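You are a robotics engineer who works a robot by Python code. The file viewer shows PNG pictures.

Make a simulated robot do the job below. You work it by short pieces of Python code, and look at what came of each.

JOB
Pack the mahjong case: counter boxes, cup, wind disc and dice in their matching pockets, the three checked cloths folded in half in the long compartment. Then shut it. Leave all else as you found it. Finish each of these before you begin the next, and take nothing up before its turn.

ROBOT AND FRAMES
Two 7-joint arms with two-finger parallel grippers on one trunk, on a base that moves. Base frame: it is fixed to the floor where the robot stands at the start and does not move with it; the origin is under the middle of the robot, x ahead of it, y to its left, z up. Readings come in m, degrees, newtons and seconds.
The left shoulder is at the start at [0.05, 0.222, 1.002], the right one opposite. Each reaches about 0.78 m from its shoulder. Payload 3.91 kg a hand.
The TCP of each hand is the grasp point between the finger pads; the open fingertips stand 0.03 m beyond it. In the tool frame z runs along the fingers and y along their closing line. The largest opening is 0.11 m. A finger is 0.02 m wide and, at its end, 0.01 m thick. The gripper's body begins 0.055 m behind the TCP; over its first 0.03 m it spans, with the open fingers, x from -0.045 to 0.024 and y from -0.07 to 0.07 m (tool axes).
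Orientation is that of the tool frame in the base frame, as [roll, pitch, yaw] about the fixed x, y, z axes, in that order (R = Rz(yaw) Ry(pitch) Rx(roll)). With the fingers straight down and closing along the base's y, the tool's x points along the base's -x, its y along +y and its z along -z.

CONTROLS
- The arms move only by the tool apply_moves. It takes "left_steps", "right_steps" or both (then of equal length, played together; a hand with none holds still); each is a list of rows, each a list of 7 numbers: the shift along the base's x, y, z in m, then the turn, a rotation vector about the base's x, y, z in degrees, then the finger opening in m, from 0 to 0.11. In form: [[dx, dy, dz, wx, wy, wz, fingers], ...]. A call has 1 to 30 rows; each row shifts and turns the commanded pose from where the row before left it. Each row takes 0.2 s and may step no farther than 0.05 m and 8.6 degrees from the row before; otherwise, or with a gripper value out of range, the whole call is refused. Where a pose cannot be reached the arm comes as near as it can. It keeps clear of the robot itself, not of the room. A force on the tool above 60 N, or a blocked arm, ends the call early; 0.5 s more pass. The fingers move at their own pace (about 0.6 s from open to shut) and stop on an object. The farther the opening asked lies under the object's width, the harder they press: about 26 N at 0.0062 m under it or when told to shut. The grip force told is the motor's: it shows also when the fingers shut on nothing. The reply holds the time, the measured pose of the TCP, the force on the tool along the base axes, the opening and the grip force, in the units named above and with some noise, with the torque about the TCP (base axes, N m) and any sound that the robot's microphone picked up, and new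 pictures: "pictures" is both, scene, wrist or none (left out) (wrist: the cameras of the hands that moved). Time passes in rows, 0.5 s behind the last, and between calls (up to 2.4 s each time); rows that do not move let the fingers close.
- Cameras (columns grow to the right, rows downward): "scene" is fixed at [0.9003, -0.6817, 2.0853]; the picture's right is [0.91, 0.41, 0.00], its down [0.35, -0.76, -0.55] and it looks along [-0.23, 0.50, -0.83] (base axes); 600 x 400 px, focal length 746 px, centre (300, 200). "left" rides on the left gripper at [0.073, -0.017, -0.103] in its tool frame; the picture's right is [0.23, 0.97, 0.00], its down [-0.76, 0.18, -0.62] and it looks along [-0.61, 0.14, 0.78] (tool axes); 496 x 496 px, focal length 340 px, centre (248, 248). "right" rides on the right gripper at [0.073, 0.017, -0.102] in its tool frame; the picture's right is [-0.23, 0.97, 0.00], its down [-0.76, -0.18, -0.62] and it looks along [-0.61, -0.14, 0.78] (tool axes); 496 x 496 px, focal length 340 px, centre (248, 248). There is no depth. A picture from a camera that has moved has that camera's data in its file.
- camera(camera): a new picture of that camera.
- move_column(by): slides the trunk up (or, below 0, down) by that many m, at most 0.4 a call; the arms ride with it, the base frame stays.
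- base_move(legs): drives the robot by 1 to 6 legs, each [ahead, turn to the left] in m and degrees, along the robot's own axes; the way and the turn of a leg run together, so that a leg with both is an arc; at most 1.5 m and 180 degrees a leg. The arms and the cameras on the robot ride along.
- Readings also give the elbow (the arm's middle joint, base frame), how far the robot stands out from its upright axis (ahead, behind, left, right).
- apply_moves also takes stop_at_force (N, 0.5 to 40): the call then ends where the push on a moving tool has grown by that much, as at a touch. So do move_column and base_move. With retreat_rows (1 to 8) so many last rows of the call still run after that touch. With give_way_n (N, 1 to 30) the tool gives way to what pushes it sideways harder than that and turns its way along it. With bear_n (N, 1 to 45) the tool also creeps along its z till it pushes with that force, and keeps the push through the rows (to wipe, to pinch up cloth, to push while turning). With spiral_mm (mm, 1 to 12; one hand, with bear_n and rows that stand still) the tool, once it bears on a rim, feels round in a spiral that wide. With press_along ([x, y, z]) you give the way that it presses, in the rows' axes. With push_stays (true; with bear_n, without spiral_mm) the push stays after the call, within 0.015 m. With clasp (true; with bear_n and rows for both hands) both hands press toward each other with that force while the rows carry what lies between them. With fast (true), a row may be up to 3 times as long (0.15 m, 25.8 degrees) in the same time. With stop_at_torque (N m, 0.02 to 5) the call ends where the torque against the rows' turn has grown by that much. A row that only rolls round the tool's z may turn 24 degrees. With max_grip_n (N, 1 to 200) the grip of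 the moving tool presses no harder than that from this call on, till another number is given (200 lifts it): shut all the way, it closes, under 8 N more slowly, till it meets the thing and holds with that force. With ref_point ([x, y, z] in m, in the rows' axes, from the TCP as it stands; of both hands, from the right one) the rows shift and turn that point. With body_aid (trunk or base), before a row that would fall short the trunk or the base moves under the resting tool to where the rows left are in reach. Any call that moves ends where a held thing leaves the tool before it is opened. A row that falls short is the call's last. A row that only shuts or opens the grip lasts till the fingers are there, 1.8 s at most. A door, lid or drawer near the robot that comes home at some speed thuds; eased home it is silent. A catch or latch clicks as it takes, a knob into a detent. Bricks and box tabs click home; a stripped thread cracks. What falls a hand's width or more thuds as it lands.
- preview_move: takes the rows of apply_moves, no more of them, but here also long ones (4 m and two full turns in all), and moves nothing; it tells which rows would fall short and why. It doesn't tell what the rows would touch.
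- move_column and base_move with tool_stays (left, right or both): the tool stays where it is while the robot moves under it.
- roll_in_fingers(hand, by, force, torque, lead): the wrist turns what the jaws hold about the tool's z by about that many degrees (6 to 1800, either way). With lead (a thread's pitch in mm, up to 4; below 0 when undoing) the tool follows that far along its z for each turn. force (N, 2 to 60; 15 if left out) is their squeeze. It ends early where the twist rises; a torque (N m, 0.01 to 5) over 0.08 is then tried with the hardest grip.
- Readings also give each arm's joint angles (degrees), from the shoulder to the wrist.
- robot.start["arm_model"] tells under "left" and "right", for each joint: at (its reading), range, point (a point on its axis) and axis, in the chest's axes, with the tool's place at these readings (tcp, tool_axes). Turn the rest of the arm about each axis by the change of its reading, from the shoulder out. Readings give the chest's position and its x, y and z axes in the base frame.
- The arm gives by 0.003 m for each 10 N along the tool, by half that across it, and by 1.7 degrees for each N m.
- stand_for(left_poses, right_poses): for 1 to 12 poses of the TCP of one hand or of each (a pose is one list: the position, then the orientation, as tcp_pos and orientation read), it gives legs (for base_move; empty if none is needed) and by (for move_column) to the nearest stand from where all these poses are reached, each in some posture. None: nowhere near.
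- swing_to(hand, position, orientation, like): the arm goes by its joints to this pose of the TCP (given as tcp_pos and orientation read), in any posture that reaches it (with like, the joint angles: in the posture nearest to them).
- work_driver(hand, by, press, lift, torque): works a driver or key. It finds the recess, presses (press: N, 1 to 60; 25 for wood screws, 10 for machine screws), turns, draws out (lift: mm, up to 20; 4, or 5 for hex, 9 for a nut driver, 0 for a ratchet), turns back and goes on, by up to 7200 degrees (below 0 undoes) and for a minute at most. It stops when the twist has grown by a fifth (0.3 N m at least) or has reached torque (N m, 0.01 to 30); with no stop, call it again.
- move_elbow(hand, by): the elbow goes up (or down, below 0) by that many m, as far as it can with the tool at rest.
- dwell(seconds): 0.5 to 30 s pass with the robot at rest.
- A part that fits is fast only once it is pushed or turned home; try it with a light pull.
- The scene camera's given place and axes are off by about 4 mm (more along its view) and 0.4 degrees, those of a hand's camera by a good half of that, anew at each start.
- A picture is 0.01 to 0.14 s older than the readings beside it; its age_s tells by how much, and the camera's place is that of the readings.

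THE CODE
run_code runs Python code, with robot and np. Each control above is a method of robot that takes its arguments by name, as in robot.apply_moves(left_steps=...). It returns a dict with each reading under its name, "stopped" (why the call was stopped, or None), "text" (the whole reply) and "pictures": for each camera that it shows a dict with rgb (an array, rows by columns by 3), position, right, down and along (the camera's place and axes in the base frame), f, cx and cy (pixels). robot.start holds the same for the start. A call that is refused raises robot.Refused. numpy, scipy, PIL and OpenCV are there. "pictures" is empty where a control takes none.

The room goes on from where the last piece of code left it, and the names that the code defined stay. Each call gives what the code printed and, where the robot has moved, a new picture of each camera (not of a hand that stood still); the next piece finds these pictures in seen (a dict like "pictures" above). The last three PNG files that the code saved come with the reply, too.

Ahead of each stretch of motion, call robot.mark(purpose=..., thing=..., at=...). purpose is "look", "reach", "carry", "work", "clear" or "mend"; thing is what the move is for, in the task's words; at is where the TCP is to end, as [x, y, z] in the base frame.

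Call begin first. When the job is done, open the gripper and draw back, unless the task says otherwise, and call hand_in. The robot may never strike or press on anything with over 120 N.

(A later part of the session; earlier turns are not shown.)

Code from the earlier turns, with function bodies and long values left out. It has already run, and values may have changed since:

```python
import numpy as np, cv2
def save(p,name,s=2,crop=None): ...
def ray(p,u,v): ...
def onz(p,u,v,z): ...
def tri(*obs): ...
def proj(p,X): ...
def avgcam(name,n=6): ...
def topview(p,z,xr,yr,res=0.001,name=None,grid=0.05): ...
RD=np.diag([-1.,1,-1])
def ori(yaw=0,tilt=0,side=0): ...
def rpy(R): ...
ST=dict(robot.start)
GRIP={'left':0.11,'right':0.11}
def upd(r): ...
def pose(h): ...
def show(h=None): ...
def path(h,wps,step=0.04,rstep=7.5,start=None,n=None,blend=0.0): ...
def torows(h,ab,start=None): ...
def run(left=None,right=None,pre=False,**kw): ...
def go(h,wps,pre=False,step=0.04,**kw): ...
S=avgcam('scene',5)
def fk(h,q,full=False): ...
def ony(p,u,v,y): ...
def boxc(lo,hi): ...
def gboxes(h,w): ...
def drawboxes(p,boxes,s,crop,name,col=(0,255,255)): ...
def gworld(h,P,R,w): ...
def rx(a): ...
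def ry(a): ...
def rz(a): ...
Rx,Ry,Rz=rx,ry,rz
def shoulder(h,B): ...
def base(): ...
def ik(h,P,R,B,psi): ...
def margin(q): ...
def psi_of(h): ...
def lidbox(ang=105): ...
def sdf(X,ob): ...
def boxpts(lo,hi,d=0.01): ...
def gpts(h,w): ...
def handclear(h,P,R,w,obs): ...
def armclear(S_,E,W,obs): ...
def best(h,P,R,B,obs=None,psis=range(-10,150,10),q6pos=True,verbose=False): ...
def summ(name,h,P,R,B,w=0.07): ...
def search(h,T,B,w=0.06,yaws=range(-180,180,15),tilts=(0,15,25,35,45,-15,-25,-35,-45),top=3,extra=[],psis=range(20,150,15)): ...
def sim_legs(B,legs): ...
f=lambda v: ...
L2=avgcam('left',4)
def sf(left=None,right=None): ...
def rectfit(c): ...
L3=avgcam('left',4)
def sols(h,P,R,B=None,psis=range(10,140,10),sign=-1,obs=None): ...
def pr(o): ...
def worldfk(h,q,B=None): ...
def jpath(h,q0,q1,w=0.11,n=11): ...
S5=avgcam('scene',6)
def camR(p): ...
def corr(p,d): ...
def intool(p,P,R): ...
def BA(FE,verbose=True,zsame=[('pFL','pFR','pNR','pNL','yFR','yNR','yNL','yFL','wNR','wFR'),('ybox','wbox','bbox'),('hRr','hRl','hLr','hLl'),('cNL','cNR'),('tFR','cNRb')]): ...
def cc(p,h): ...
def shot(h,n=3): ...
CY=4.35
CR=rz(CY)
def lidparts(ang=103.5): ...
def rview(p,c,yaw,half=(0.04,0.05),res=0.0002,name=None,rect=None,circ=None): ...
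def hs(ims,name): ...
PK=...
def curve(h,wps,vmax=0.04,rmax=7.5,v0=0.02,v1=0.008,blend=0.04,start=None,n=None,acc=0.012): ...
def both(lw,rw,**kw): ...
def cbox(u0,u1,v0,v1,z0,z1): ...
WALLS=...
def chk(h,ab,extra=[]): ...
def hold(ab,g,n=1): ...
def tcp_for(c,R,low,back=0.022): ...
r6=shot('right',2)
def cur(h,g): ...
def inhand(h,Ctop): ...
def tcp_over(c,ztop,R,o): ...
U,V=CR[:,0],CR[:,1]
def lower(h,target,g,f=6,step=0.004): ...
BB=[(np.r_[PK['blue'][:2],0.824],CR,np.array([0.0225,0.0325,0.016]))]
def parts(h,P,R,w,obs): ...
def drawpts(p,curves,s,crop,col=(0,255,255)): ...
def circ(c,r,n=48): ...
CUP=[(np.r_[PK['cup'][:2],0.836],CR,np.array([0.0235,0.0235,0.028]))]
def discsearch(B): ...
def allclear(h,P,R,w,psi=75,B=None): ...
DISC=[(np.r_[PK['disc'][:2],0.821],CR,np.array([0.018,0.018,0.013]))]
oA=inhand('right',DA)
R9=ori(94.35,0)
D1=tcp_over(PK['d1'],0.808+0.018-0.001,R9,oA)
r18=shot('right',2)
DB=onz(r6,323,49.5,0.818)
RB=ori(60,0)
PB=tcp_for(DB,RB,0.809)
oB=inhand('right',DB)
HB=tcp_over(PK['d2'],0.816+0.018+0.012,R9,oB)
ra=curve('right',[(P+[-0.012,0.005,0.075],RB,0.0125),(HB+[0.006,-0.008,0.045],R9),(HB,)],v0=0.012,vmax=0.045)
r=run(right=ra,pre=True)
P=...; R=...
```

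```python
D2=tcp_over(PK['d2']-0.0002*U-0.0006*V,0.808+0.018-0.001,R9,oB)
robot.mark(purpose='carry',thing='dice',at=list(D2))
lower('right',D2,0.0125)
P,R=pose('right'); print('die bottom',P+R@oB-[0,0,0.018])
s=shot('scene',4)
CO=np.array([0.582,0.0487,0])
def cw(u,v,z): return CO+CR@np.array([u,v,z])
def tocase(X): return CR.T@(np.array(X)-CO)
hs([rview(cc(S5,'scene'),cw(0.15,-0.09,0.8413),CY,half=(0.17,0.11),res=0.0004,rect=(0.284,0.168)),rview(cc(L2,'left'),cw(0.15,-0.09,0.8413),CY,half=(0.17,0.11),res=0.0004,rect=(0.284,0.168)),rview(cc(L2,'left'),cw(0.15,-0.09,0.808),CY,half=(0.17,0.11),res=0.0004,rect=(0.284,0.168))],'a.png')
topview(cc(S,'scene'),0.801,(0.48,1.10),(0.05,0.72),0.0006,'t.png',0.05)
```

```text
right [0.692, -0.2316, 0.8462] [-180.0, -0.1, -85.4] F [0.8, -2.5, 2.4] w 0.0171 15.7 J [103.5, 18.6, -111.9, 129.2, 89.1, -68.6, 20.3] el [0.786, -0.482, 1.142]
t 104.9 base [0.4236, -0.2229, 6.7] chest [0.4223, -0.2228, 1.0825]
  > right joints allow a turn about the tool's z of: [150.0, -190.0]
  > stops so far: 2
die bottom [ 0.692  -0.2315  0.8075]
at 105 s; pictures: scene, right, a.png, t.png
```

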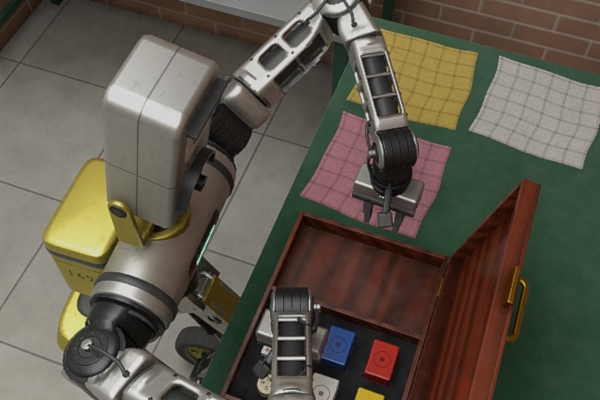

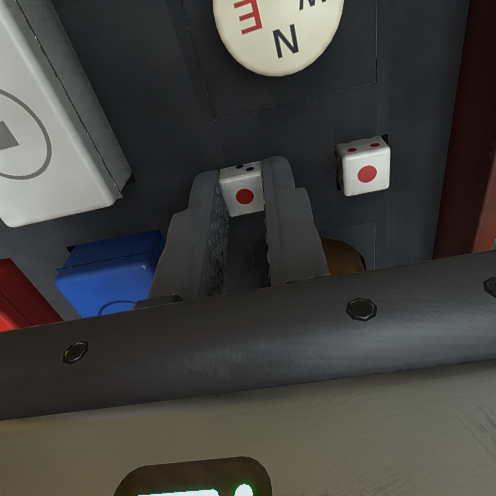

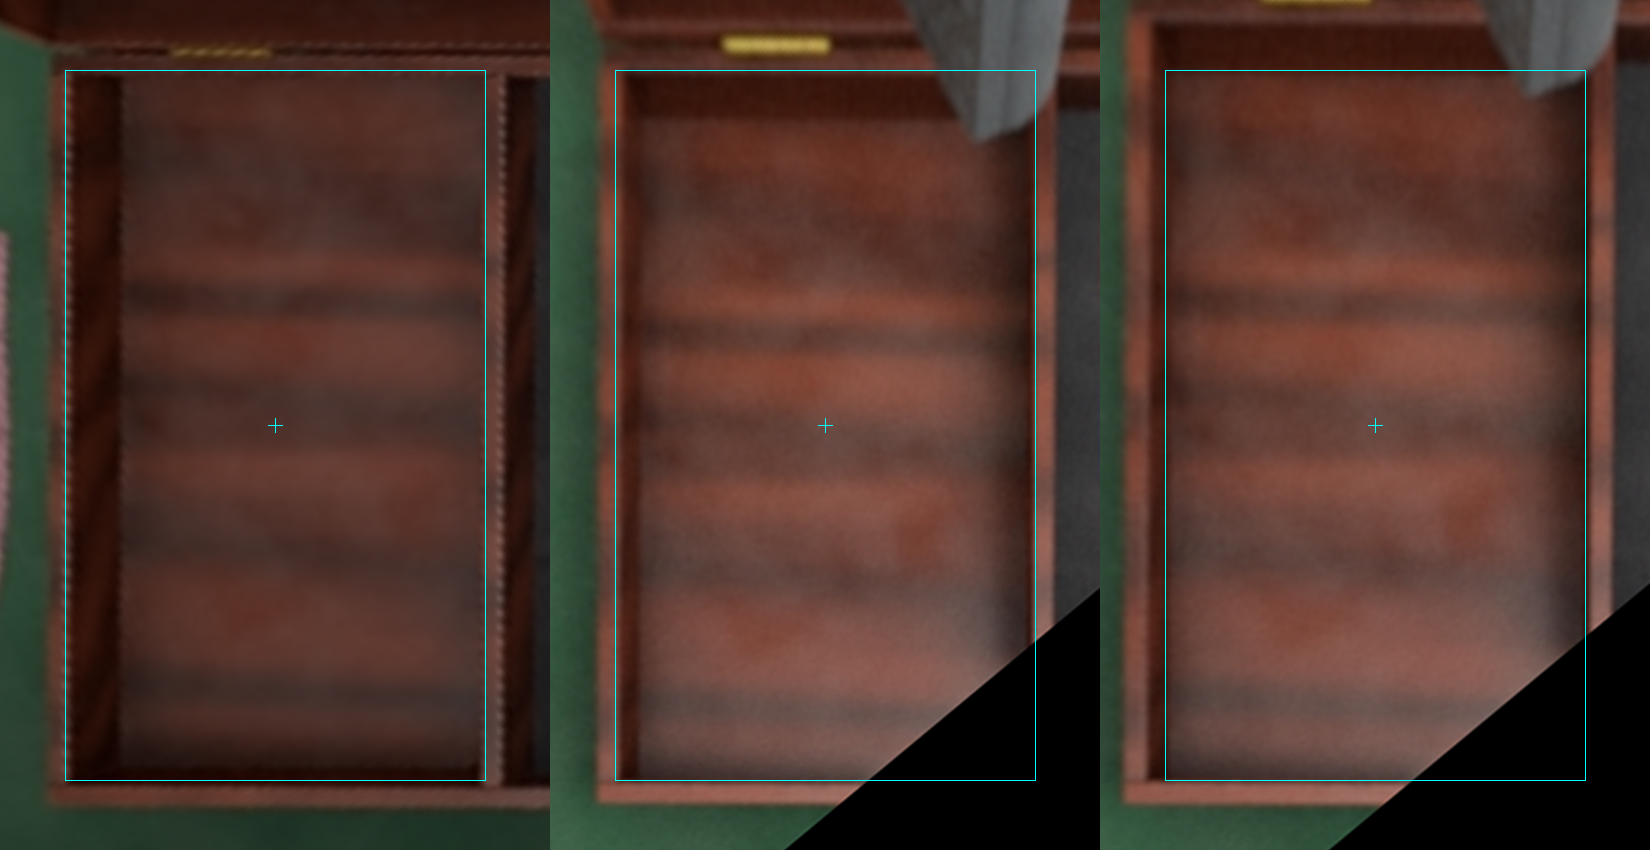

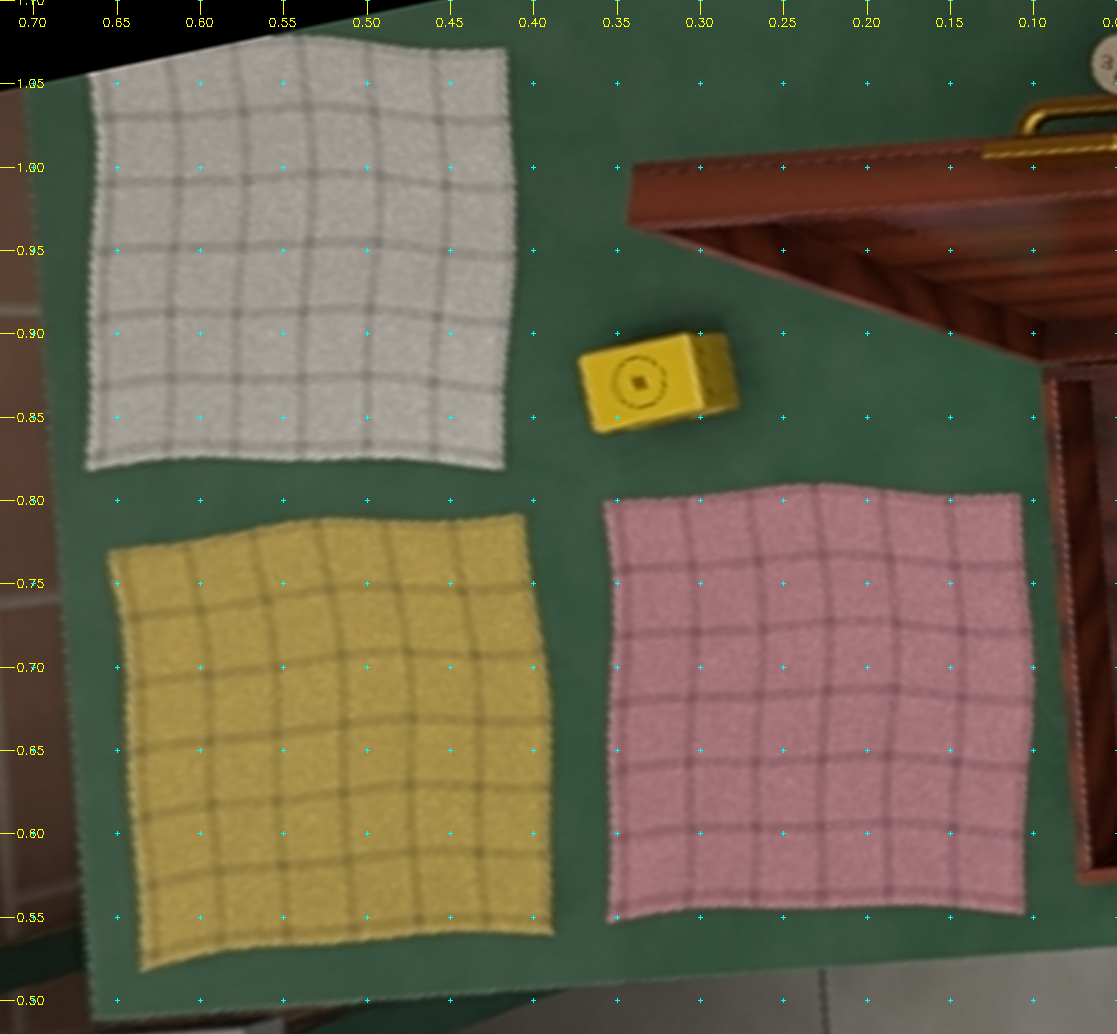

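```python
CL={'pink':(np.array([0.677,0.230]),91.0),'yellow':(np.array([0.6555,0.518]),94.8),'white':(np.array([0.946,0.540]),90.0)}
HALF=0.10
def pair(c,phi,ztip,side=0,lean=(0,0),half=None):
    """fingertip midpoints on the line through c; returns {hand:(P,R)}"""
    half=half or HALF; d=rz(phi)[:,0]; out={}
    for h,s,t in (('left',1,lean[0]),('right',-1,lean[1])):
        R=Rz(phi)@Rx(side)@Ry(-t)@RD; T=np.r_[c[:2],ztip]+s*half*d; out[h]=(T-0.03*R[:,2],R)
    return out
def rep(nm,pp,B,psis=range(20,121,10)):
    s=nm
    for h,sg in (('left',1),('right',-1)):
        P,R=pp[h]; o=[x for x in sols(h,P,R,B,psis=psis,sign=sg) if x[3][1]<90 and x[1]>3]
        s+='  %s d %.3f psi %s J7 %s lid %.3f'%(h[0],np.linalg.norm(P-0.19*R[:,2]-shoulder(h,B)),(o[0][0],o[-1][0]) if o else None,o[len(o)//2][3][6] if o else None,handclear(h,P,R,0.01,lidparts()+WALLS))
    print(s)
for zc in (1.08,1.13):
  for B in [(0.34,0.23,5,zc),(0.34,0.23,-15,zc)]:
    print(B)
    for k in ('pink','yellow'):
        rep(k+' pick',pair(*CL[k],0.801),B); rep(k+' up',pair(*CL[k],0.97),B)
  for B in [(0.34,0.23,-30,zc),(0.35,0.19,-20,zc),(0.34,0.13,-12,zc)]:
    print(B)
    rep('over',pair(cw(0.149,-0.16,0),CY,0.97,-15),B); rep('touch',pair(cw(0.149,-0.16,0),CY,0.913,-20),B); rep('end',pair(cw(0.149,-0.063,0),CY,0.828,-40),B)
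    rep('pink pick',pair(*CL['pink'],0.801),B); rep('pink up',pair(*CL['pink'],0.97),B)
  for B in [(0.41,0.26,12,zc),(0.40,0.29,12,zc)]:
    print(B); rep('white',pair(*CL['white'],0.801),B); rep('white up',pair(CL['white'][0]-[0.03,0.02],90,0.97),B)
```

```text
(0.34, 0.23, 5, 1.08)
pink pick  l d 0.335 psi (40, 120) J7 -5.0 lid 0.191  r d 0.300 psi (50, 120) J7 -2.0 lid 0.061
pink up  l d 0.348 psi (20, 100) J7 -17.0 lid 0.269  r d 0.314 psi (40, 100) J7 -10.0 lid 0.143
yellow pick  l d 0.326 psi (80, 120) J7 -55.0 lid 0.470  r d 0.482 psi (60, 120) J7 3.0 lid 0.275
yellow up  l d 0.339 psi (90, 100) J7 -52.0 lid 0.507  r d 0.491 psi (40, 100) J7 -2.0 lid 0.355
(0.34, 0.23, -15, 1.08)
pink pick  l d 0.258 psi (60, 110) J7 5.0 lid 0.191  r d 0.375 psi (30, 120) J7 -14.0 lid 0.061
pink up  l d 0.274 psi (50, 100) J7 1.0 lid 0.269  r d 0.387 psi (20, 100) J7 -25.0 lid 0.143
yellow pick  l d 0.280 psi (110, 110) J7 -65.0 lid 0.470  r d 0.536 psi None J7 None lid 0.275
yellow up  l d 0.295 psi None J7 None lid 0.507  r d 0.544 psi None J7 None lid 0.355
(0.34, 0.23, -30, 1.08)
over  l d 0.562 psi (30, 120) J7 -103.0 lid 0.052  r d 0.386 psi (30, 90) J7 34.0 lid 0.128
touch  l d 0.539 psi (30, 120) J7 -98.0 lid 0.038  r d 0.370 psi (30, 90) J7 43.0 lid 0.073
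end  l d 0.423 psi (50, 120) J7 -89.0 lid 0.011  r d 0.381 psi (30, 70) J7 73.0 lid 0.011
pink pick  l d 0.202 psi None J7 None lid 0.191  r d 0.427 psi (30, 120) J7 -26.0 lid 0.061
pink up  l d 0.222 psi (90, 100) J7 12.0 lid 0.269  r d 0.437 psi (20, 100) J7 -35.0 lid 0.143
(0.35, 0.19, -20, 1.08)
over  l d 0.564 psi (30, 120) J7 -107.0 lid 0.052  r d 0.334 psi (40, 90) J7 49.0 lid 0.128
touch  l d 0.541 psi (30, 120) J7 -102.0 lid 0.038  r d 0.319 psi (40, 90) J7 57.0 lid 0.073
end  l d 0.431 psi (40, 120) J7 -95.0 lid 0.011  r d 0.356 psi (30, 70) J7 85.0 lid 0.011
pink pick  l d 0.217 psi None J7 None lid 0.191  r d 0.399 psi (30, 120) J7 -13.0 lid 0.061
pink up  l d 0.236 psi (80, 100) J7 -0.0 lid 0.269  r d 0.409 psi (20, 100) J7 -23.0 lid 0.143
(0.34, 0.13, -12, 1.08)
over  l d 0.558 psi (30, 120) J7 -111.0 lid 0.052  r d 0.317 psi (30, 80) J7 59.0 lid 0.128
touch  l d 0.537 psi (30, 120) J7 -108.0 lid 0.038  r d 0.304 psi (30, 80) J7 68.0 lid 0.073
end  l d 0.442 psi (40, 120) J7 -110.0 lid 0.011  r d 0.372 psi (30, 70) J7 90.0 lid 0.011
pink pick  l d 0.247 psi (80, 110) J7 -18.0 lid 0.191  r d 0.410 psi (30, 120) J7 -6.0 lid 0.061
pink up  l d 0.264 psi (80, 100) J7 -16.0 lid 0.269  r d 0.421 psi (20, 100) J7 -15.0 lid 0.143
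(0.41, 0.26, 12, 1.08)
white  l d 0.558 psi (40, 120) J7 -84.0 lid 0.464  r d 0.590 psi None J7 None lid 0.264
white up  l d 0.532 psi (50, 110) J7 -76.0 lid 0.442  r d 0.562 psi (30, 120) J7 -27.0 lid 0.245
(0.4, 0.29, 12, 1.08)
white  l d 0.560 psi (40, 120) J7 -81.0 lid 0.464  r d 0.578 psi (40, 120) J7 -38.0 lid 0.264
white up  l d 0.535 psi (40, 110) J7 -73.0 lid 0.442  r d 0.550 psi (30, 110) J7 -28.0 lid 0.245
(0.34, 0.23, 5, 1.13)
pink pick  l d 0.347 psi (40, 120) J7 -4.0 lid 0.191  r d 0.313 psi (50, 120) J7 -3.0 lid 0.061
pink up  l d 0.335 psi (30, 100) J7 -10.0 lid 0.269  r d 0.300 psi (40, 100) J7 -7.0 lid 0.143
yellow pick  l d 0.339 psi (70, 120) J7 -57.0 lid 0.470  r d 0.491 psi (70, 120) J7 0.0 lid 0.275
yellow up  l d 0.326 psi (90, 100) J7 -52.0 lid 0.507  r d 0.482 psi (50, 110) J7 2.0 lid 0.355
(0.34, 0.23, -15, 1.13)
pink pick  l d 0.274 psi (60, 120) J7 5.0 lid 0.191  r d 0.386 psi (30, 120) J7 -14.0 lid 0.061
pink up  l d 0.258 psi (50, 100) J7 3.0 lid 0.269  r d 0.375 psi (20, 100) J7 -22.0 lid 0.143
yellow pick  l d 0.295 psi (100, 120) J7 -68.0 lid 0.470  r d 0.544 psi None J7 None lid 0.275
yellow up  l d 0.281 psi None J7 None lid 0.507  r d 0.536 psi None J7 None lid 0.355
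(0.34, 0.23, -30, 1.13)
over  l d 0.555 psi (30, 120) J7 -102.0 lid 0.052  r d 0.376 psi (40, 90) J7 39.0 lid 0.128
touch  l d 0.538 psi (40, 120) J7 -98.0 lid 0.038  r d 0.368 psi (40, 100) J7 46.0 lid 0.073
end  l d 0.436 psi (50, 120) J7 -90.0 lid 0.011  r d 0.395 psi (40, 80) J7 75.0 lid 0.011
pink pick  l d 0.222 psi (70, 120) J7 3.0 lid 0.191  r d 0.437 psi (40, 120) J7 -26.0 lid 0.061
pink up  l d 0.202 psi None J7 None lid 0.269  r d 0.427 psi (20, 110) J7 -30.0 lid 0.143
(0.35, 0.19, -20, 1.13)
over  l d 0.557 psi (30, 120) J7 -105.0 lid 0.052  r d 0.322 psi (40, 90) J7 53.0 lid 0.128
touch  l d 0.540 psi (30, 120) J7 -102.0 lid 0.038  r d 0.316 psi (40, 90) J7 60.0 lid 0.073
end  l d 0.444 psi (50, 120) J7 -98.0 lid 0.011  r d 0.371 psi (40, 80) J7 87.0 lid 0.011
pink pick  l d 0.236 psi (70, 120) J7 -5.0 lid 0.191  r d 0.409 psi (30, 120) J7 -13.0 lid 0.061
pink up  l d 0.217 psi None J7 None lid 0.269  r d 0.399 psi (20, 110) J7 -17.0 lid 0.143
(0.34, 0.13, -12, 1.13)
over  l d 0.551 psi (30, 120) J7 -109.0 lid 0.052  r d 0.304 psi (40, 90) J7 66.0 lid 0.128
touch  l d 0.535 psi (30, 120) J7 -108.0 lid 0.038  r d 0.302 psi (40, 90) J7 73.0 lid 0.073
end  l d 0.454 psi (50, 120) J7 -112.0 lid 0.011  r d 0.387 psi (40, 80) J7 93.0 lid 0.011
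pink pick  l d 0.264 psi (70, 120) J7 -20.0 lid 0.191  r d 0.420 psi (40, 120) J7 -6.0 lid 0.061
pink up  l d 0.248 psi (80, 100) J7 -16.0 lid 0.269  r d 0.410 psi (20, 110) J7 -9.0 lid 0.143
(0.41, 0.26, 12, 1.13)
white  l d 0.565 psi (40, 120) J7 -86.0 lid 0.464  r d 0.597 psi None J7 None lid 0.264
white up  l d 0.524 psi (50, 120) J7 -73.0 lid 0.442  r d 0.554 psi (30, 120) J7 -25.0 lid 0.245
(0.4, 0.29, 12, 1.13)
white  l d 0.567 psi (40, 120) J7 -83.0 lid 0.464  r d 0.585 psi (60, 120) J7 -43.0 lid 0.264
white up  l d 0.527 psi (40, 120) J7 -71.0 lid 0.442  r d 0.542 psi (30, 120) J7 -25.0 lid 0.245
at 105 s; pictures: none, as the robot has not moved
```

```python
l3=cc(L3,'left'); s0=cc(S,'scene')
print('grey corner',tri((s0,1059/3,117/3),(l3,527/2,521/2)))
g=tri((s0,1059/3,117/3),(l3,527/2,521/2))[0]
print('edge',onz(l3,990/2,440/2,g[2]),'dark',onz(l3,772/2,605/2,g[2]),'red',onz(l3,980/2,630/2,g[2]))
LEAN=(15,15)
for B in [(0.335,0.185,-15,1.0825),(0.335,0.185,-10,1.0825)]:
    print(B)
    rep('pink pick',pair(*CL['pink'],0.803,0,LEAN),B); rep('pink up',pair(*CL['pink'],0.97,0,LEAN),B)
    rep('over',pair(cw(0.149,-0.16,0),CY,0.97,-15,LEAN),B); rep('touch',pair(cw(0.149,-0.16,0),CY,0.913,-20,LEAN),B); rep('end',pair(cw(0.149,-0.063,0),CY,0.828,-40,LEAN),B)
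for B in [(0.335,0.185,15,1.0825),(0.335,0.185,25,1.0825)]:
    rep('yellow',pair(*CL['yellow'],0.803,0,LEAN),B); rep('yellow up',pair(*CL['yellow'],0.97,0,LEAN),B)
for B in [(0.39,0.285,12,1.0825),(0.39,0.285,9,1.0825)]:
    rep('white',pair(*CL['white'],0.803,0,LEAN),B)
legs=[[-0.16,58],[0.06,29],[0.39,0],[0.075,-108]]; print(np.array(sim_legs(base(),legs)))
```

```text
grey corner (array([0.4806, 0.5746, 0.7993]), [0.0007, 0.0007])
edge [0.0488 0.5477 0.7993] dark [0.2277 0.7422 0.7993] red [-0.0123  0.8256  0.7993]
(0.335, 0.185, -15, 1.0825)
pink pick  l d 0.270 psi (60, 100) J7 7.0 lid 0.153  r d 0.378 psi (30, 120) J7 -18.0 lid 0.045
pink up  l d 0.280 psi (50, 80) J7 -2.0 lid 0.247  r d 0.386 psi (30, 120) J7 -21.0 lid 0.141
over  l d 0.555 psi (40, 120) J7 -98.0 lid 0.068  r d 0.273 psi (50, 90) J7 56.0 lid 0.126
touch  l d 0.533 psi (30, 120) J7 -91.0 lid 0.054  r d 0.257 psi (50, 90) J7 65.0 lid 0.070
end  l d 0.422 psi (40, 120) J7 -66.0 lid 0.011  r d 0.307 psi (30, 70) J7 98.0 lid 0.011
(0.335, 0.185, -10, 1.0825)
pink pick  l d 0.289 psi (50, 100) J7 5.0 lid 0.153  r d 0.360 psi (30, 120) J7 -15.0 lid 0.045
pink up  l d 0.299 psi (40, 80) J7 -8.0 lid 0.247  r d 0.367 psi (30, 120) J7 -17.0 lid 0.141
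over  l d 0.573 psi None J7 None lid 0.068  r d 0.254 psi (60, 90) J7 58.0 lid 0.126
touch  l d 0.551 psi (60, 120) J7 -97.0 lid 0.054  r d 0.237 psi (50, 90) J7 67.0 lid 0.070
end  l d 0.441 psi (40, 120) J7 -71.0 lid 0.011  r d 0.291 psi (20, 70) J7 102.0 lid 0.011
yellow  l d 0.364 psi (60, 110) J7 -52.0 lid 0.434  r d 0.447 psi (30, 120) J7 11.0 lid 0.240
yellow up  l d 0.372 psi (70, 90) J7 -56.0 lid 0.472  r d 0.453 psi (30, 120) J7 8.0 lid 0.323
yellow  l d 0.402 psi (50, 110) J7 -53.0 lid 0.434  r d 0.412 psi (30, 120) J7 20.0 lid 0.240
yellow up  l d 0.409 psi (50, 90) J7 -60.0 lid 0.472  r d 0.419 psi (30, 120) J7 15.0 lid 0.323
white  l d 0.562 psi (40, 120) J7 -74.0 lid 0.425  r d 0.557 psi (40, 120) J7 -36.0 lid 0.225
white  l d 0.550 psi (40, 120) J7 -71.0 lid 0.425  r d 0.568 psi (40, 120) J7 -41.0 lid 0.225
[[  0.299  -0.312  64.7  ]
 [  0.31   -0.254  93.7  ]
 [  0.285   0.135  93.7  ]
 [  0.335   0.176 -14.3  ]]
at 105 s; pictures: none, as the robot has not moved
```

```python
P,R=pose('right'); parkR=np.array([0.765,-0.215,0.96])
ra=[(P+[0,0,0.0005],R,0.025)]*2+curve('right',[(P+[0.003,0,0.055],R,0.025),(parkR,ori(104,10),0.04)],start=(P,R,0.025),v0=0.012,vmax=0.045)
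r=run(right=ra,pre=True)
if 'every row' in r['text']:
    robot.mark(purpose='clear',thing='dice',at=list(parkR))
    run(right=ra); show('right')
    r21=shot('right',2)
    legs=[[-0.16,58],[0.06,28],[0.39,0]]
    robot.mark(purpose='reach',thing='pink cloth',at=[0.67,0.05,0.96])
    upd(robot.base_move(legs=legs)); show()
    S8=shot('scene',4); save(S8,'s.png',5,(220,270,460,400))
```

```text
8 rows: every row is in reach
right [0.7653, -0.2143, 0.9597] [-179.9, 9.7, -76.0] F [-0.6, -1.6, 0.3] w 0.0402 0.0 J [109.1, 28.8, -97.1, 116.5, 107.9, -75.1, -11.8] el [0.767, -0.533, 1.168]
t 107.1 base [0.4236, -0.2229, 6.7] chest [0.4223, -0.2227, 1.0824]
  > right joints allow a turn about the tool's z of: [220.0, -160.0]
  > stops so far: 2
left [0.0556, 0.4816, 0.9638] [179.7, 0.0, -1.3] F [0.4, -1.3, -2.7] w 0.0432 0.0 J [132.8, 53.3, -124.5, 123.2, -68.4, 78.8, -34.5] el [-0.172, 0.31, 1.203]
right [0.3002, 0.4828, 0.9593] [180.0, 9.7, 10.8] F [2.1, 0.9, 0.3] w 0.0402 0.1 J [109.9, 28.6, -97.8, 116.5, 108.4, -74.5, -11.8] el [0.618, 0.465, 1.171]
t 113.4 base [0.2872, 0.1393, 93.5] chest [0.29, 0.1403, 1.0818]
  > stops so far: 2
at 113 s; pictures: scene, right, left, s.png
```

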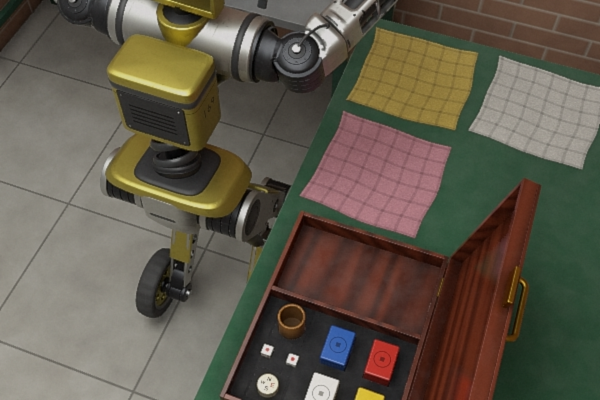

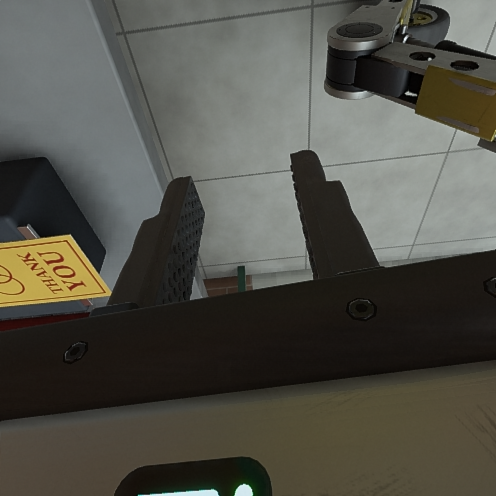

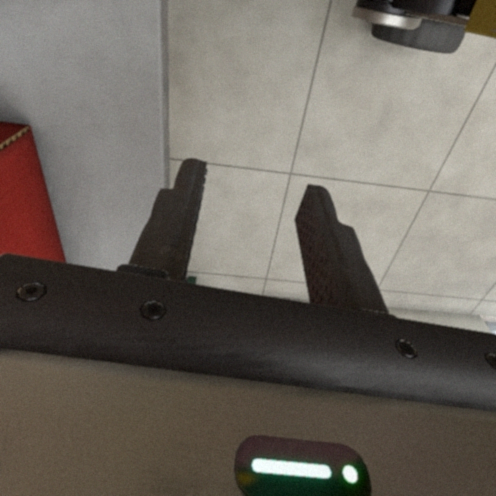

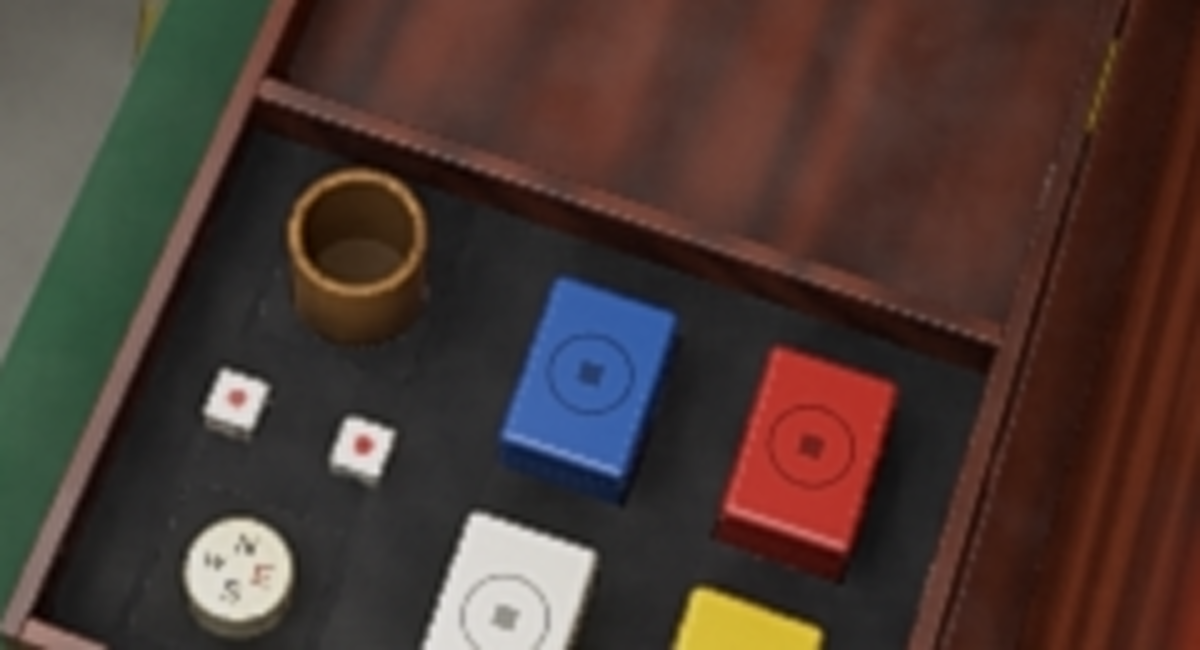

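```python
legs=[[0.075,-111]]; print(np.array(sim_legs(base(),legs)))
robot.mark(purpose='reach',thing='pink cloth',at=[0.66,0.05,0.96])
upd(robot.base_move(legs=legs)); show()
S9=shot('scene',4)
OPEN=0.04
pp=pair(*CL['pink'],0.803+0.008,0,LEAN)
def tipz(P,R): return (P+0.03*R[:,2])[2]
la,ra=both([(pp['left'][0]+[0,0,0.05],pp['left'][1],OPEN),(pp['left'][0],)],[(pp['right'][0]+[0,0,0.06],pp['right'][1],OPEN),(pp['right'][0],)],v1=0.005)
chk('left',la); chk('right',ra); r=run(la,ra,pre=True)
```

```text
[[  0.337   0.179 -17.5  ]]
left [0.7432, 0.2673, 0.9644] [179.9, 0.0, -113.1] F [-1.4, -0.4, -2.0] w 0.0432 0.1 J [132.7, 53.3, -124.5, 123.2, -68.5, 78.8, -34.5] el [0.67, 0.542, 1.203]
right [0.6532, 0.0401, 0.9601] [-179.9, 9.7, -101.0] F [-0.2, -0.9, 0.0] w 0.0402 0.0 J [109.9, 28.5, -97.8, 116.5, 108.3, -74.6, -11.8] el [0.519, -0.249, 1.171]
t 118.5 base [0.3419, 0.1761, -18.3] chest [0.3387, 0.1766, 1.0818]
  > stops so far: 2
left 7 rows; lid 0.199 at 0, walls 0.156 at 6
right 7 rows; lid 0.138 at 6, walls 0.050 at 6
7 rows: every row is in reach
at 118 s; pictures: scene, right, left
```

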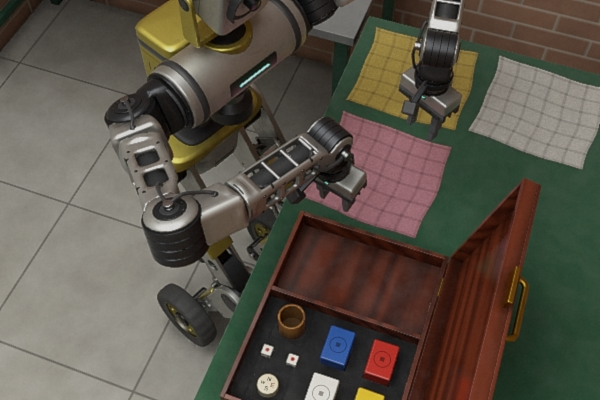

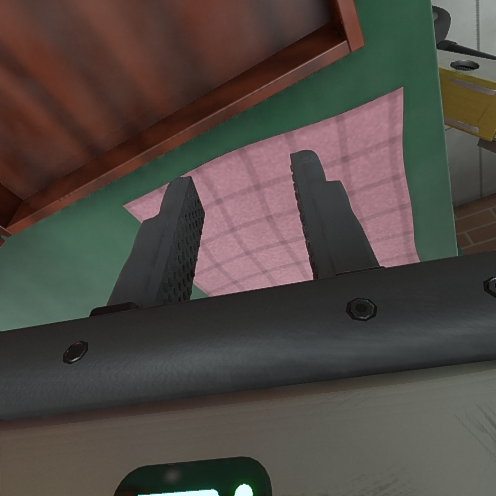

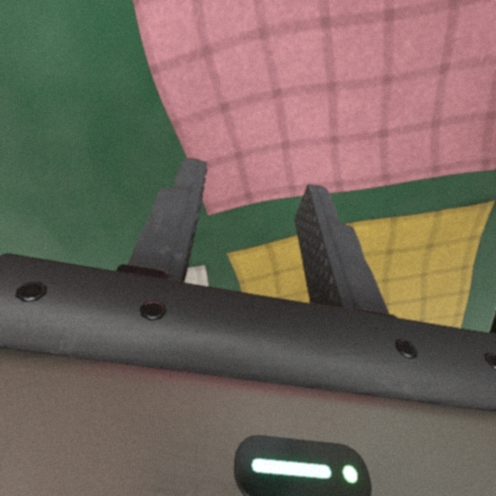

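```python
def pinchpose(k,z=0.8075):
    c,phi=CL[k]; return pair(c+0.004*rz(phi)[:2,0],phi,z,0,LEAN)
pp=pinchpose('pink')
la,ra=both([(pp['left'][0]+[0,0,0.05],pp['left'][1],OPEN),(pp['left'][0],)],[(pp['right'][0]+[0,0,0.06],pp['right'][1],OPEN),(pp['right'][0],)],v1=0.004)
robot.mark(purpose='reach',thing='pink cloth',at=list(pp['right'][0]))
run(la,ra); show()
rr=shot('right',2); ll=shot('left',3)
topview(rr,0.801,(0.53,0.83),(0.05,0.40),0.0005,'a.png',0.05); topview(ll,0.801,(0.53,0.83),(0.05,0.40),0.0005,'b.png',0.05)
```

```text
left [0.6752, 0.3267, 0.8362] [180.0, 15.0, -89.1] F [-0.8, -1.3, 0.0] w 0.0402 0.1 J [107.1, 57.1, -124.9, 138.1, -96.7, 84.4, 8.6] el [0.695, 0.547, 1.123]
right [0.6792, 0.1265, 0.8361] [179.9, 15.1, -89.3] F [0.5, -0.7, 2.0] w 0.0402 0.1 J [93.5, 12.0, -105.5, 104.5, 94.8, -60.5, -19.1] el [0.582, -0.184, 1.095]
t 120.3 base [0.342, 0.1762, -18.3] chest [0.3391, 0.1769, 1.0823]
  > left joints allow a turn about the tool's z of: [180.0, -160.0]
  > right joints allow a turn about the tool's z of: [230.0, -150.0]
  > stops so far: 2
at 120 s; pictures: scene, right, left, a.png, b.png
```

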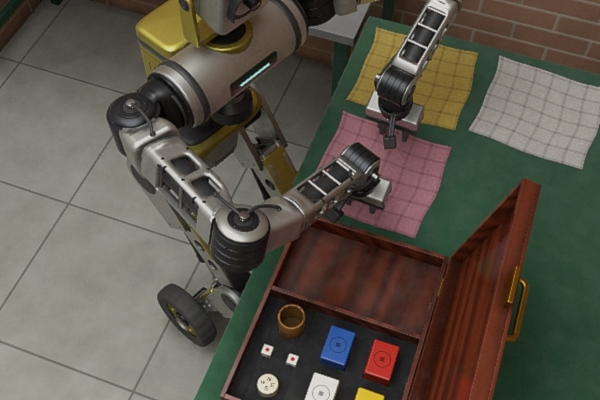

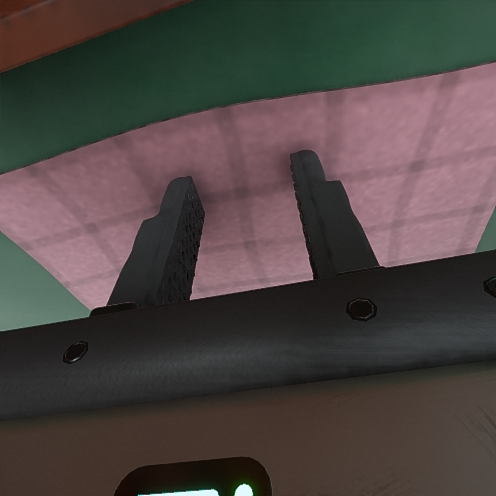

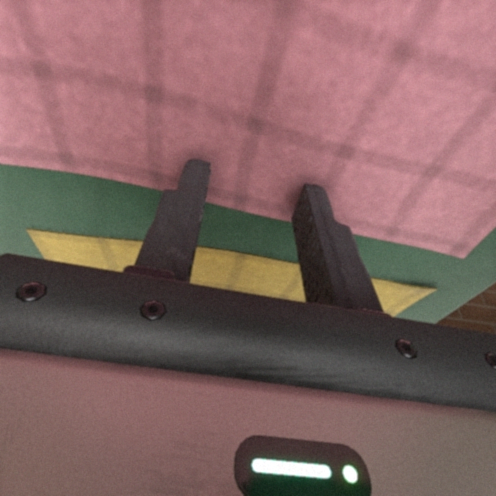

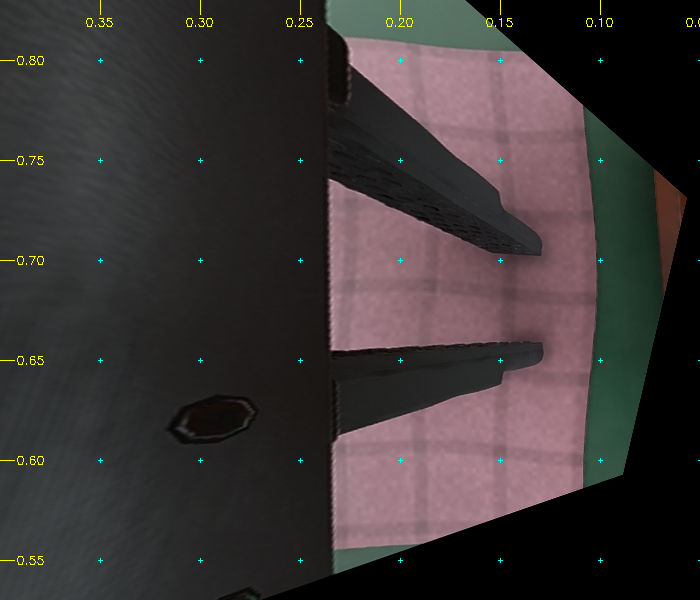

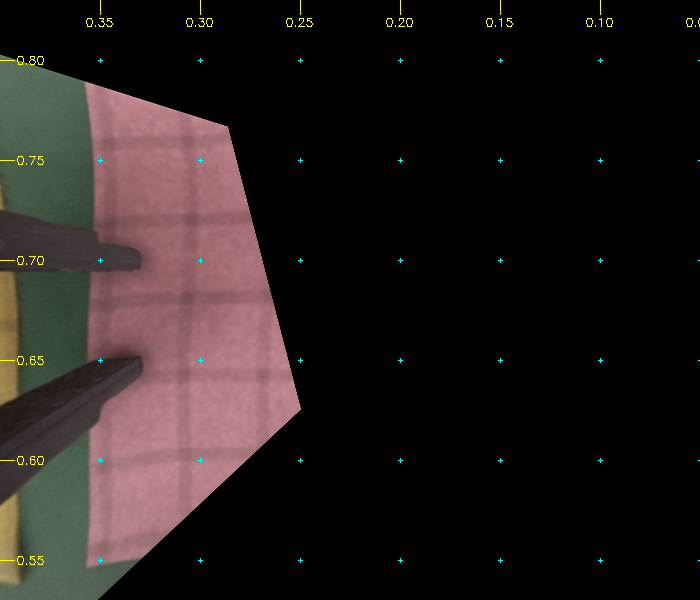

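```python
def pinch(f=7):
    gs=[OPEN]*4+list(np.arange(OPEN-0.005,0.0049,-0.005))+[0.0,0.0,0.0]
    rows=[[0,0,0,0,0,0,float(round(g,4))] for g in gs]
    r=upd(robot.apply_moves(left_steps=rows,right_steps=rows,bear_n=f,press_along=[0,0,-1])); GRIP['left']=GRIP['right']=0.0; show(); return r
robot.mark(purpose='work',thing='pink cloth',at=list(pp['right'][0]-[0,0,0.004]))
pinch()
rr=shot('right',2); ll=shot('left',3); s=shot('scene',4)
save(rr,'r.png',3,(0,40,496,330)); save(ll,'l.png',3,(0,40,496,330)); save(s,'s.png',5,(280,80,480,260))
```

```text
left [0.6754, 0.3262, 0.8329] [-179.6, 14.9, -89.0] F [-0.1, -2.3, 5.5] w 0.0039 3.5 J [106.4, 56.9, -125.0, 138.0, -97.8, 84.1, 9.1] el [0.696, 0.546, 1.121]
right [0.6784, 0.1267, 0.833] [-179.7, 15.2, -89.0] F [-0.8, 0.3, 8.8] w 0.0024 26.1 J [92.9, 12.1, -105.6, 104.6, 93.9, -60.3, -19.1] el [0.582, -0.184, 1.092]
t 128.2 base [0.342, 0.1762, -18.3] chest [0.3385, 0.1768, 1.0823]
  > left joints allow a turn about the tool's z of: [180.0, -160.0]
  > right joints allow a turn about the tool's z of: [190.0, -150.0]
  > stops so far: 2
at 128 s; pictures: scene, right, left, r.png, l.png, s.png
```

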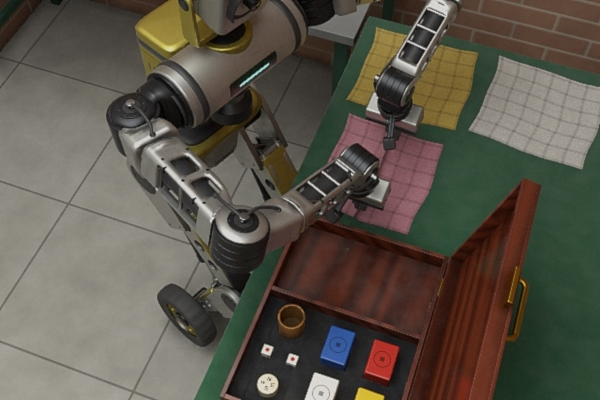

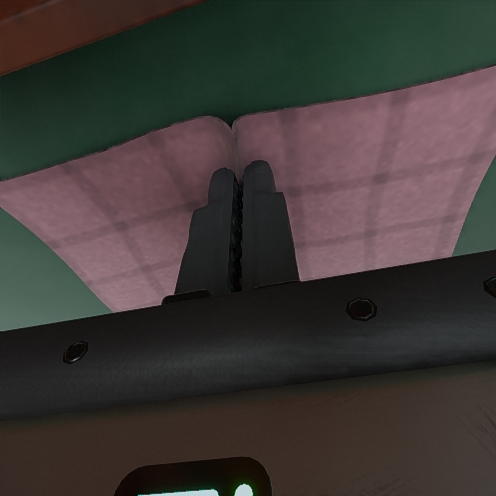

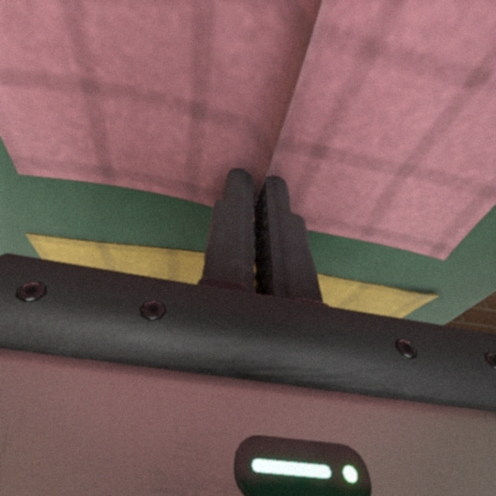

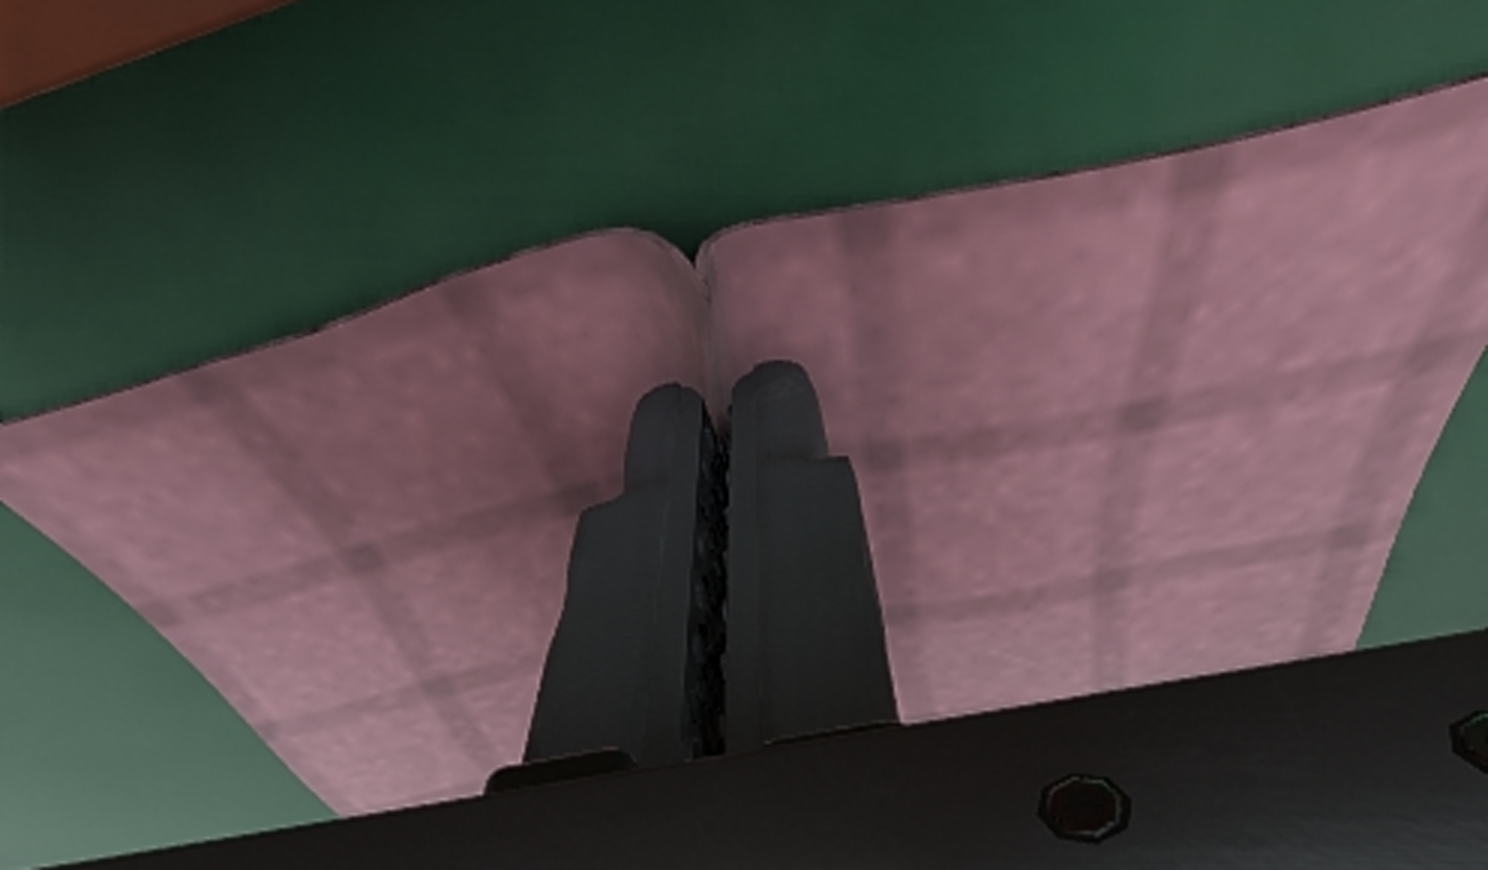

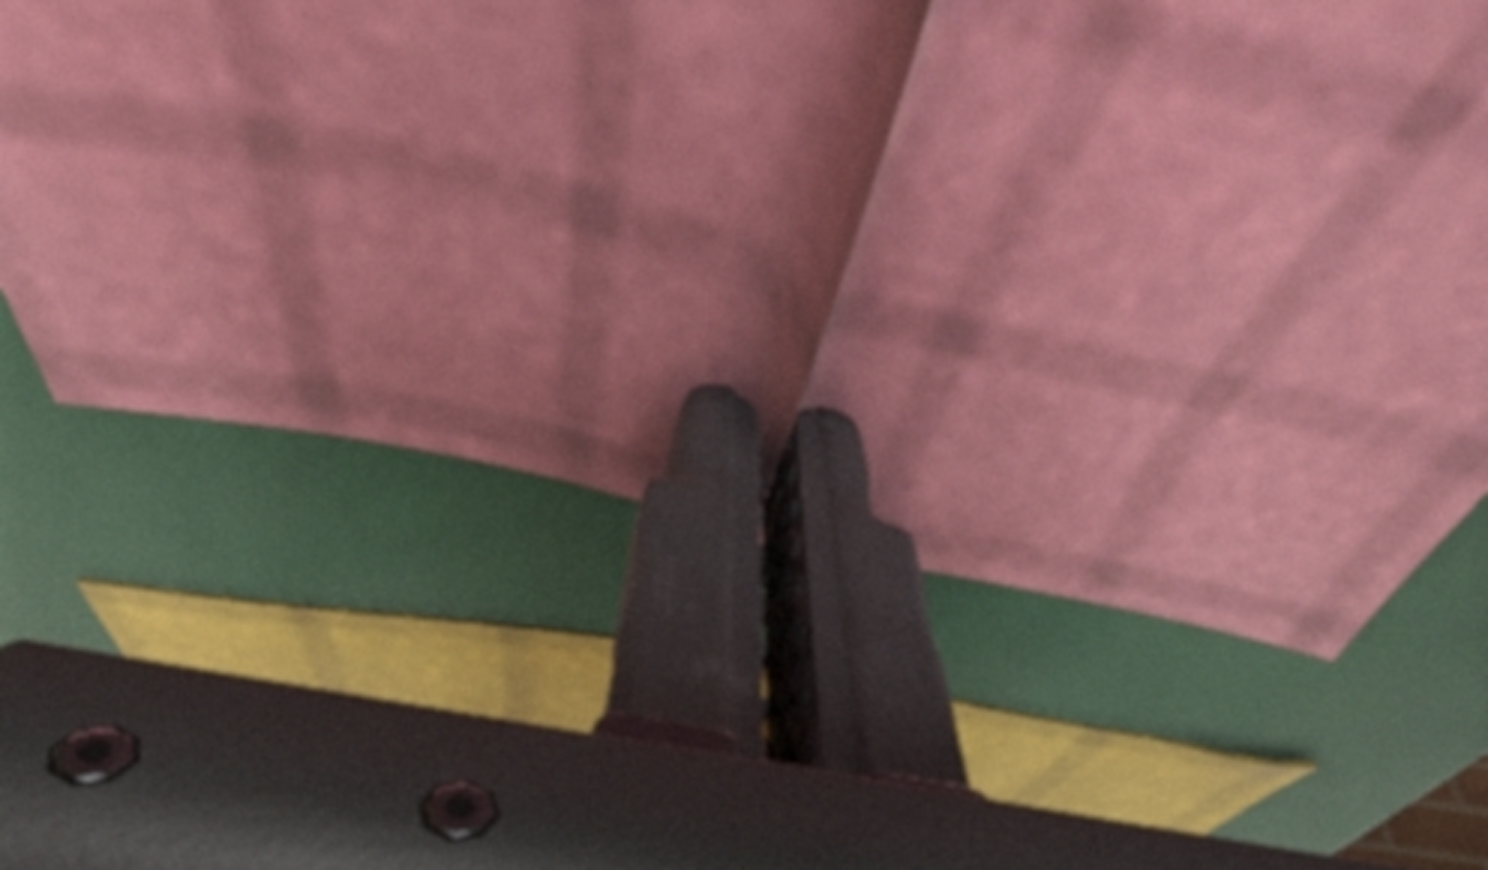

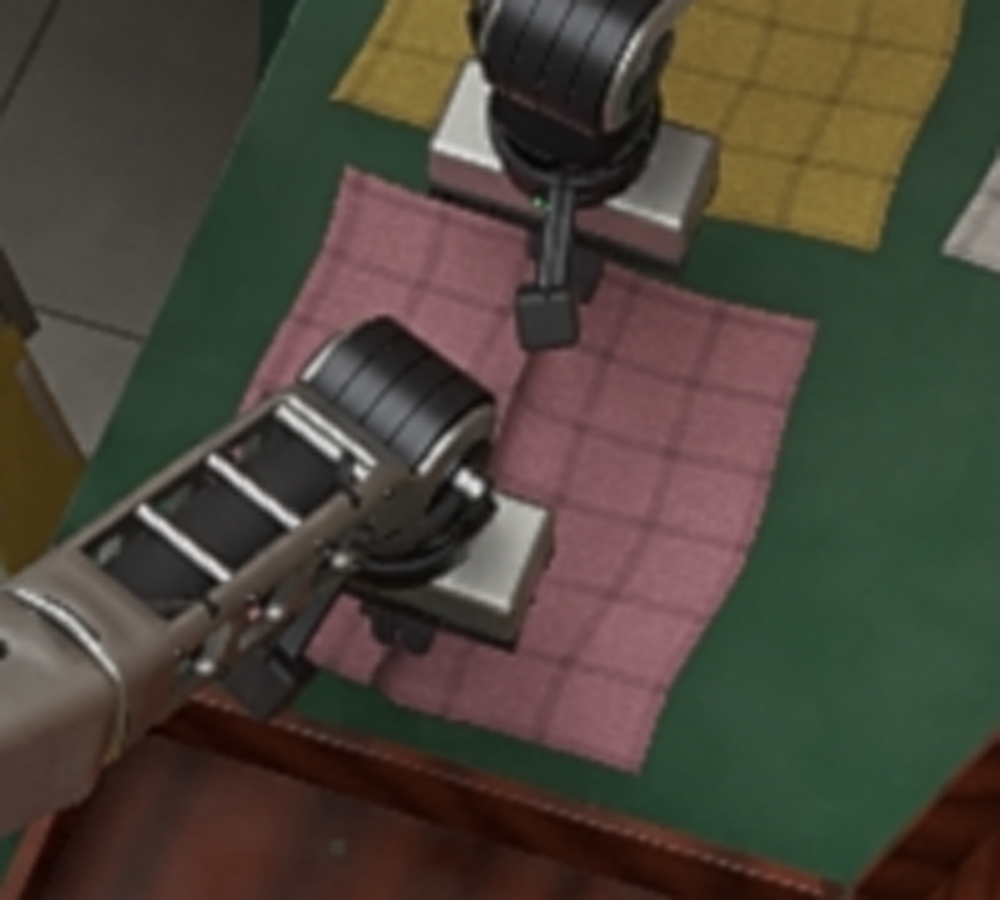

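```python
from scipy.interpolate import PchipInterpolator
def pairstate():
    T={h:pose(h)[0]+0.03*pose(h)[1][:,2] for h in('left','right')}; c=(T['left']+T['right'])/2; d=T['left']-T['right']
    return c,np.degrees(np.arctan2(d[1],d[0])),np.linalg.norm(d)/2
def pairpath(keys,g=0.0,vmax=0.03,v0=0.008,v1=0.008,acc=0.006,rmax=7,half=None,lean=None):
    """keys: (x,y,ztip,phi,side), the first being the start"""
    K=np.array(keys,float); d=np.diff(K,axis=0)
    seg=np.maximum(np.linalg.norm(d[:,:3],axis=1)+0.1*np.radians(abs(d[:,3])),np.hypot(d[:,3],d[:,4])/rmax*vmax); Ls=np.r_[0,np.cumsum(seg)]
    f=PchipInterpolator(Ls,K); ss=np.linspace(0,Ls[-1],400)
    v=np.minimum(vmax,np.minimum(np.sqrt(v0**2+2*acc*ss),np.sqrt(v1**2+2*acc*(Ls[-1]-ss))))
    T=np.r_[0,np.cumsum(np.diff(ss)/((v[1:]+v[:-1])/2))]; N=int(np.ceil(T[-1])); la=[];ra=[]
    for s in np.interp(np.linspace(0,T[-1],N+1)[1:],T,ss):
        x,y,z,phi,side=f(s); pp=pair([x,y],phi,z,side,lean or LEAN,half); la.append((*pp['left'],g)); ra.append((*pp['right'],g))
    return la,ra
c,phi,hf=pairstate(); print(c,phi,hf)
la,ra=pairpath([(*c,phi,0),(c[0],c[1],0.945,phi,0)],v0=0.003,acc=0.004,vmax=0.025,half=hf)
r=run(la,ra,pre=True)
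if 'every row' in r['text']:
    robot.mark(purpose='work',thing='pink cloth',at=list(ra[-1][0]))
    run(la,ra); show()
    rr=shot('right',2); ll=shot('left',3); s=shot('scene',4)
    save(rr,'r.png',2,(0,0,496,330)); save(ll,'l.png',2,(0,0,496,330)); save(s,'s.png',5,(280,60,480,260))
```

```text
[0.6769 0.2342 0.804 ] 90.84637331706293 0.09968548341809125
10 rows: every row is in reach
left [0.6757, 0.3264, 0.9709] [179.5, 14.8, -89.2] F [-1.4, -1.5, -1.0] w 0.0024 26.4 J [126.4, 60.4, -111.2, 137.2, -69.2, 99.8, 1.9] el [0.664, 0.566, 1.173]
right [0.6788, 0.1266, 0.972] [179.7, 15.1, -89.1] F [-0.3, -1.4, 2.4] w 0.0021 26.4 J [105.5, 13.9, -92.0, 103.8, 110.6, -74.1, -20.8] el [0.568, -0.189, 1.159]
t 130.6 base [0.342, 0.1762, -18.3] chest [0.3391, 0.177, 1.0814]
  > left joints allow a turn about the tool's z of: [180.0, -180.0]
  > right joints allow a turn about the tool's z of: [220.0, -150.0]
  > stops so far: 2
at 131 s; pictures: scene, right, left, r.png, l.png, s.png
```

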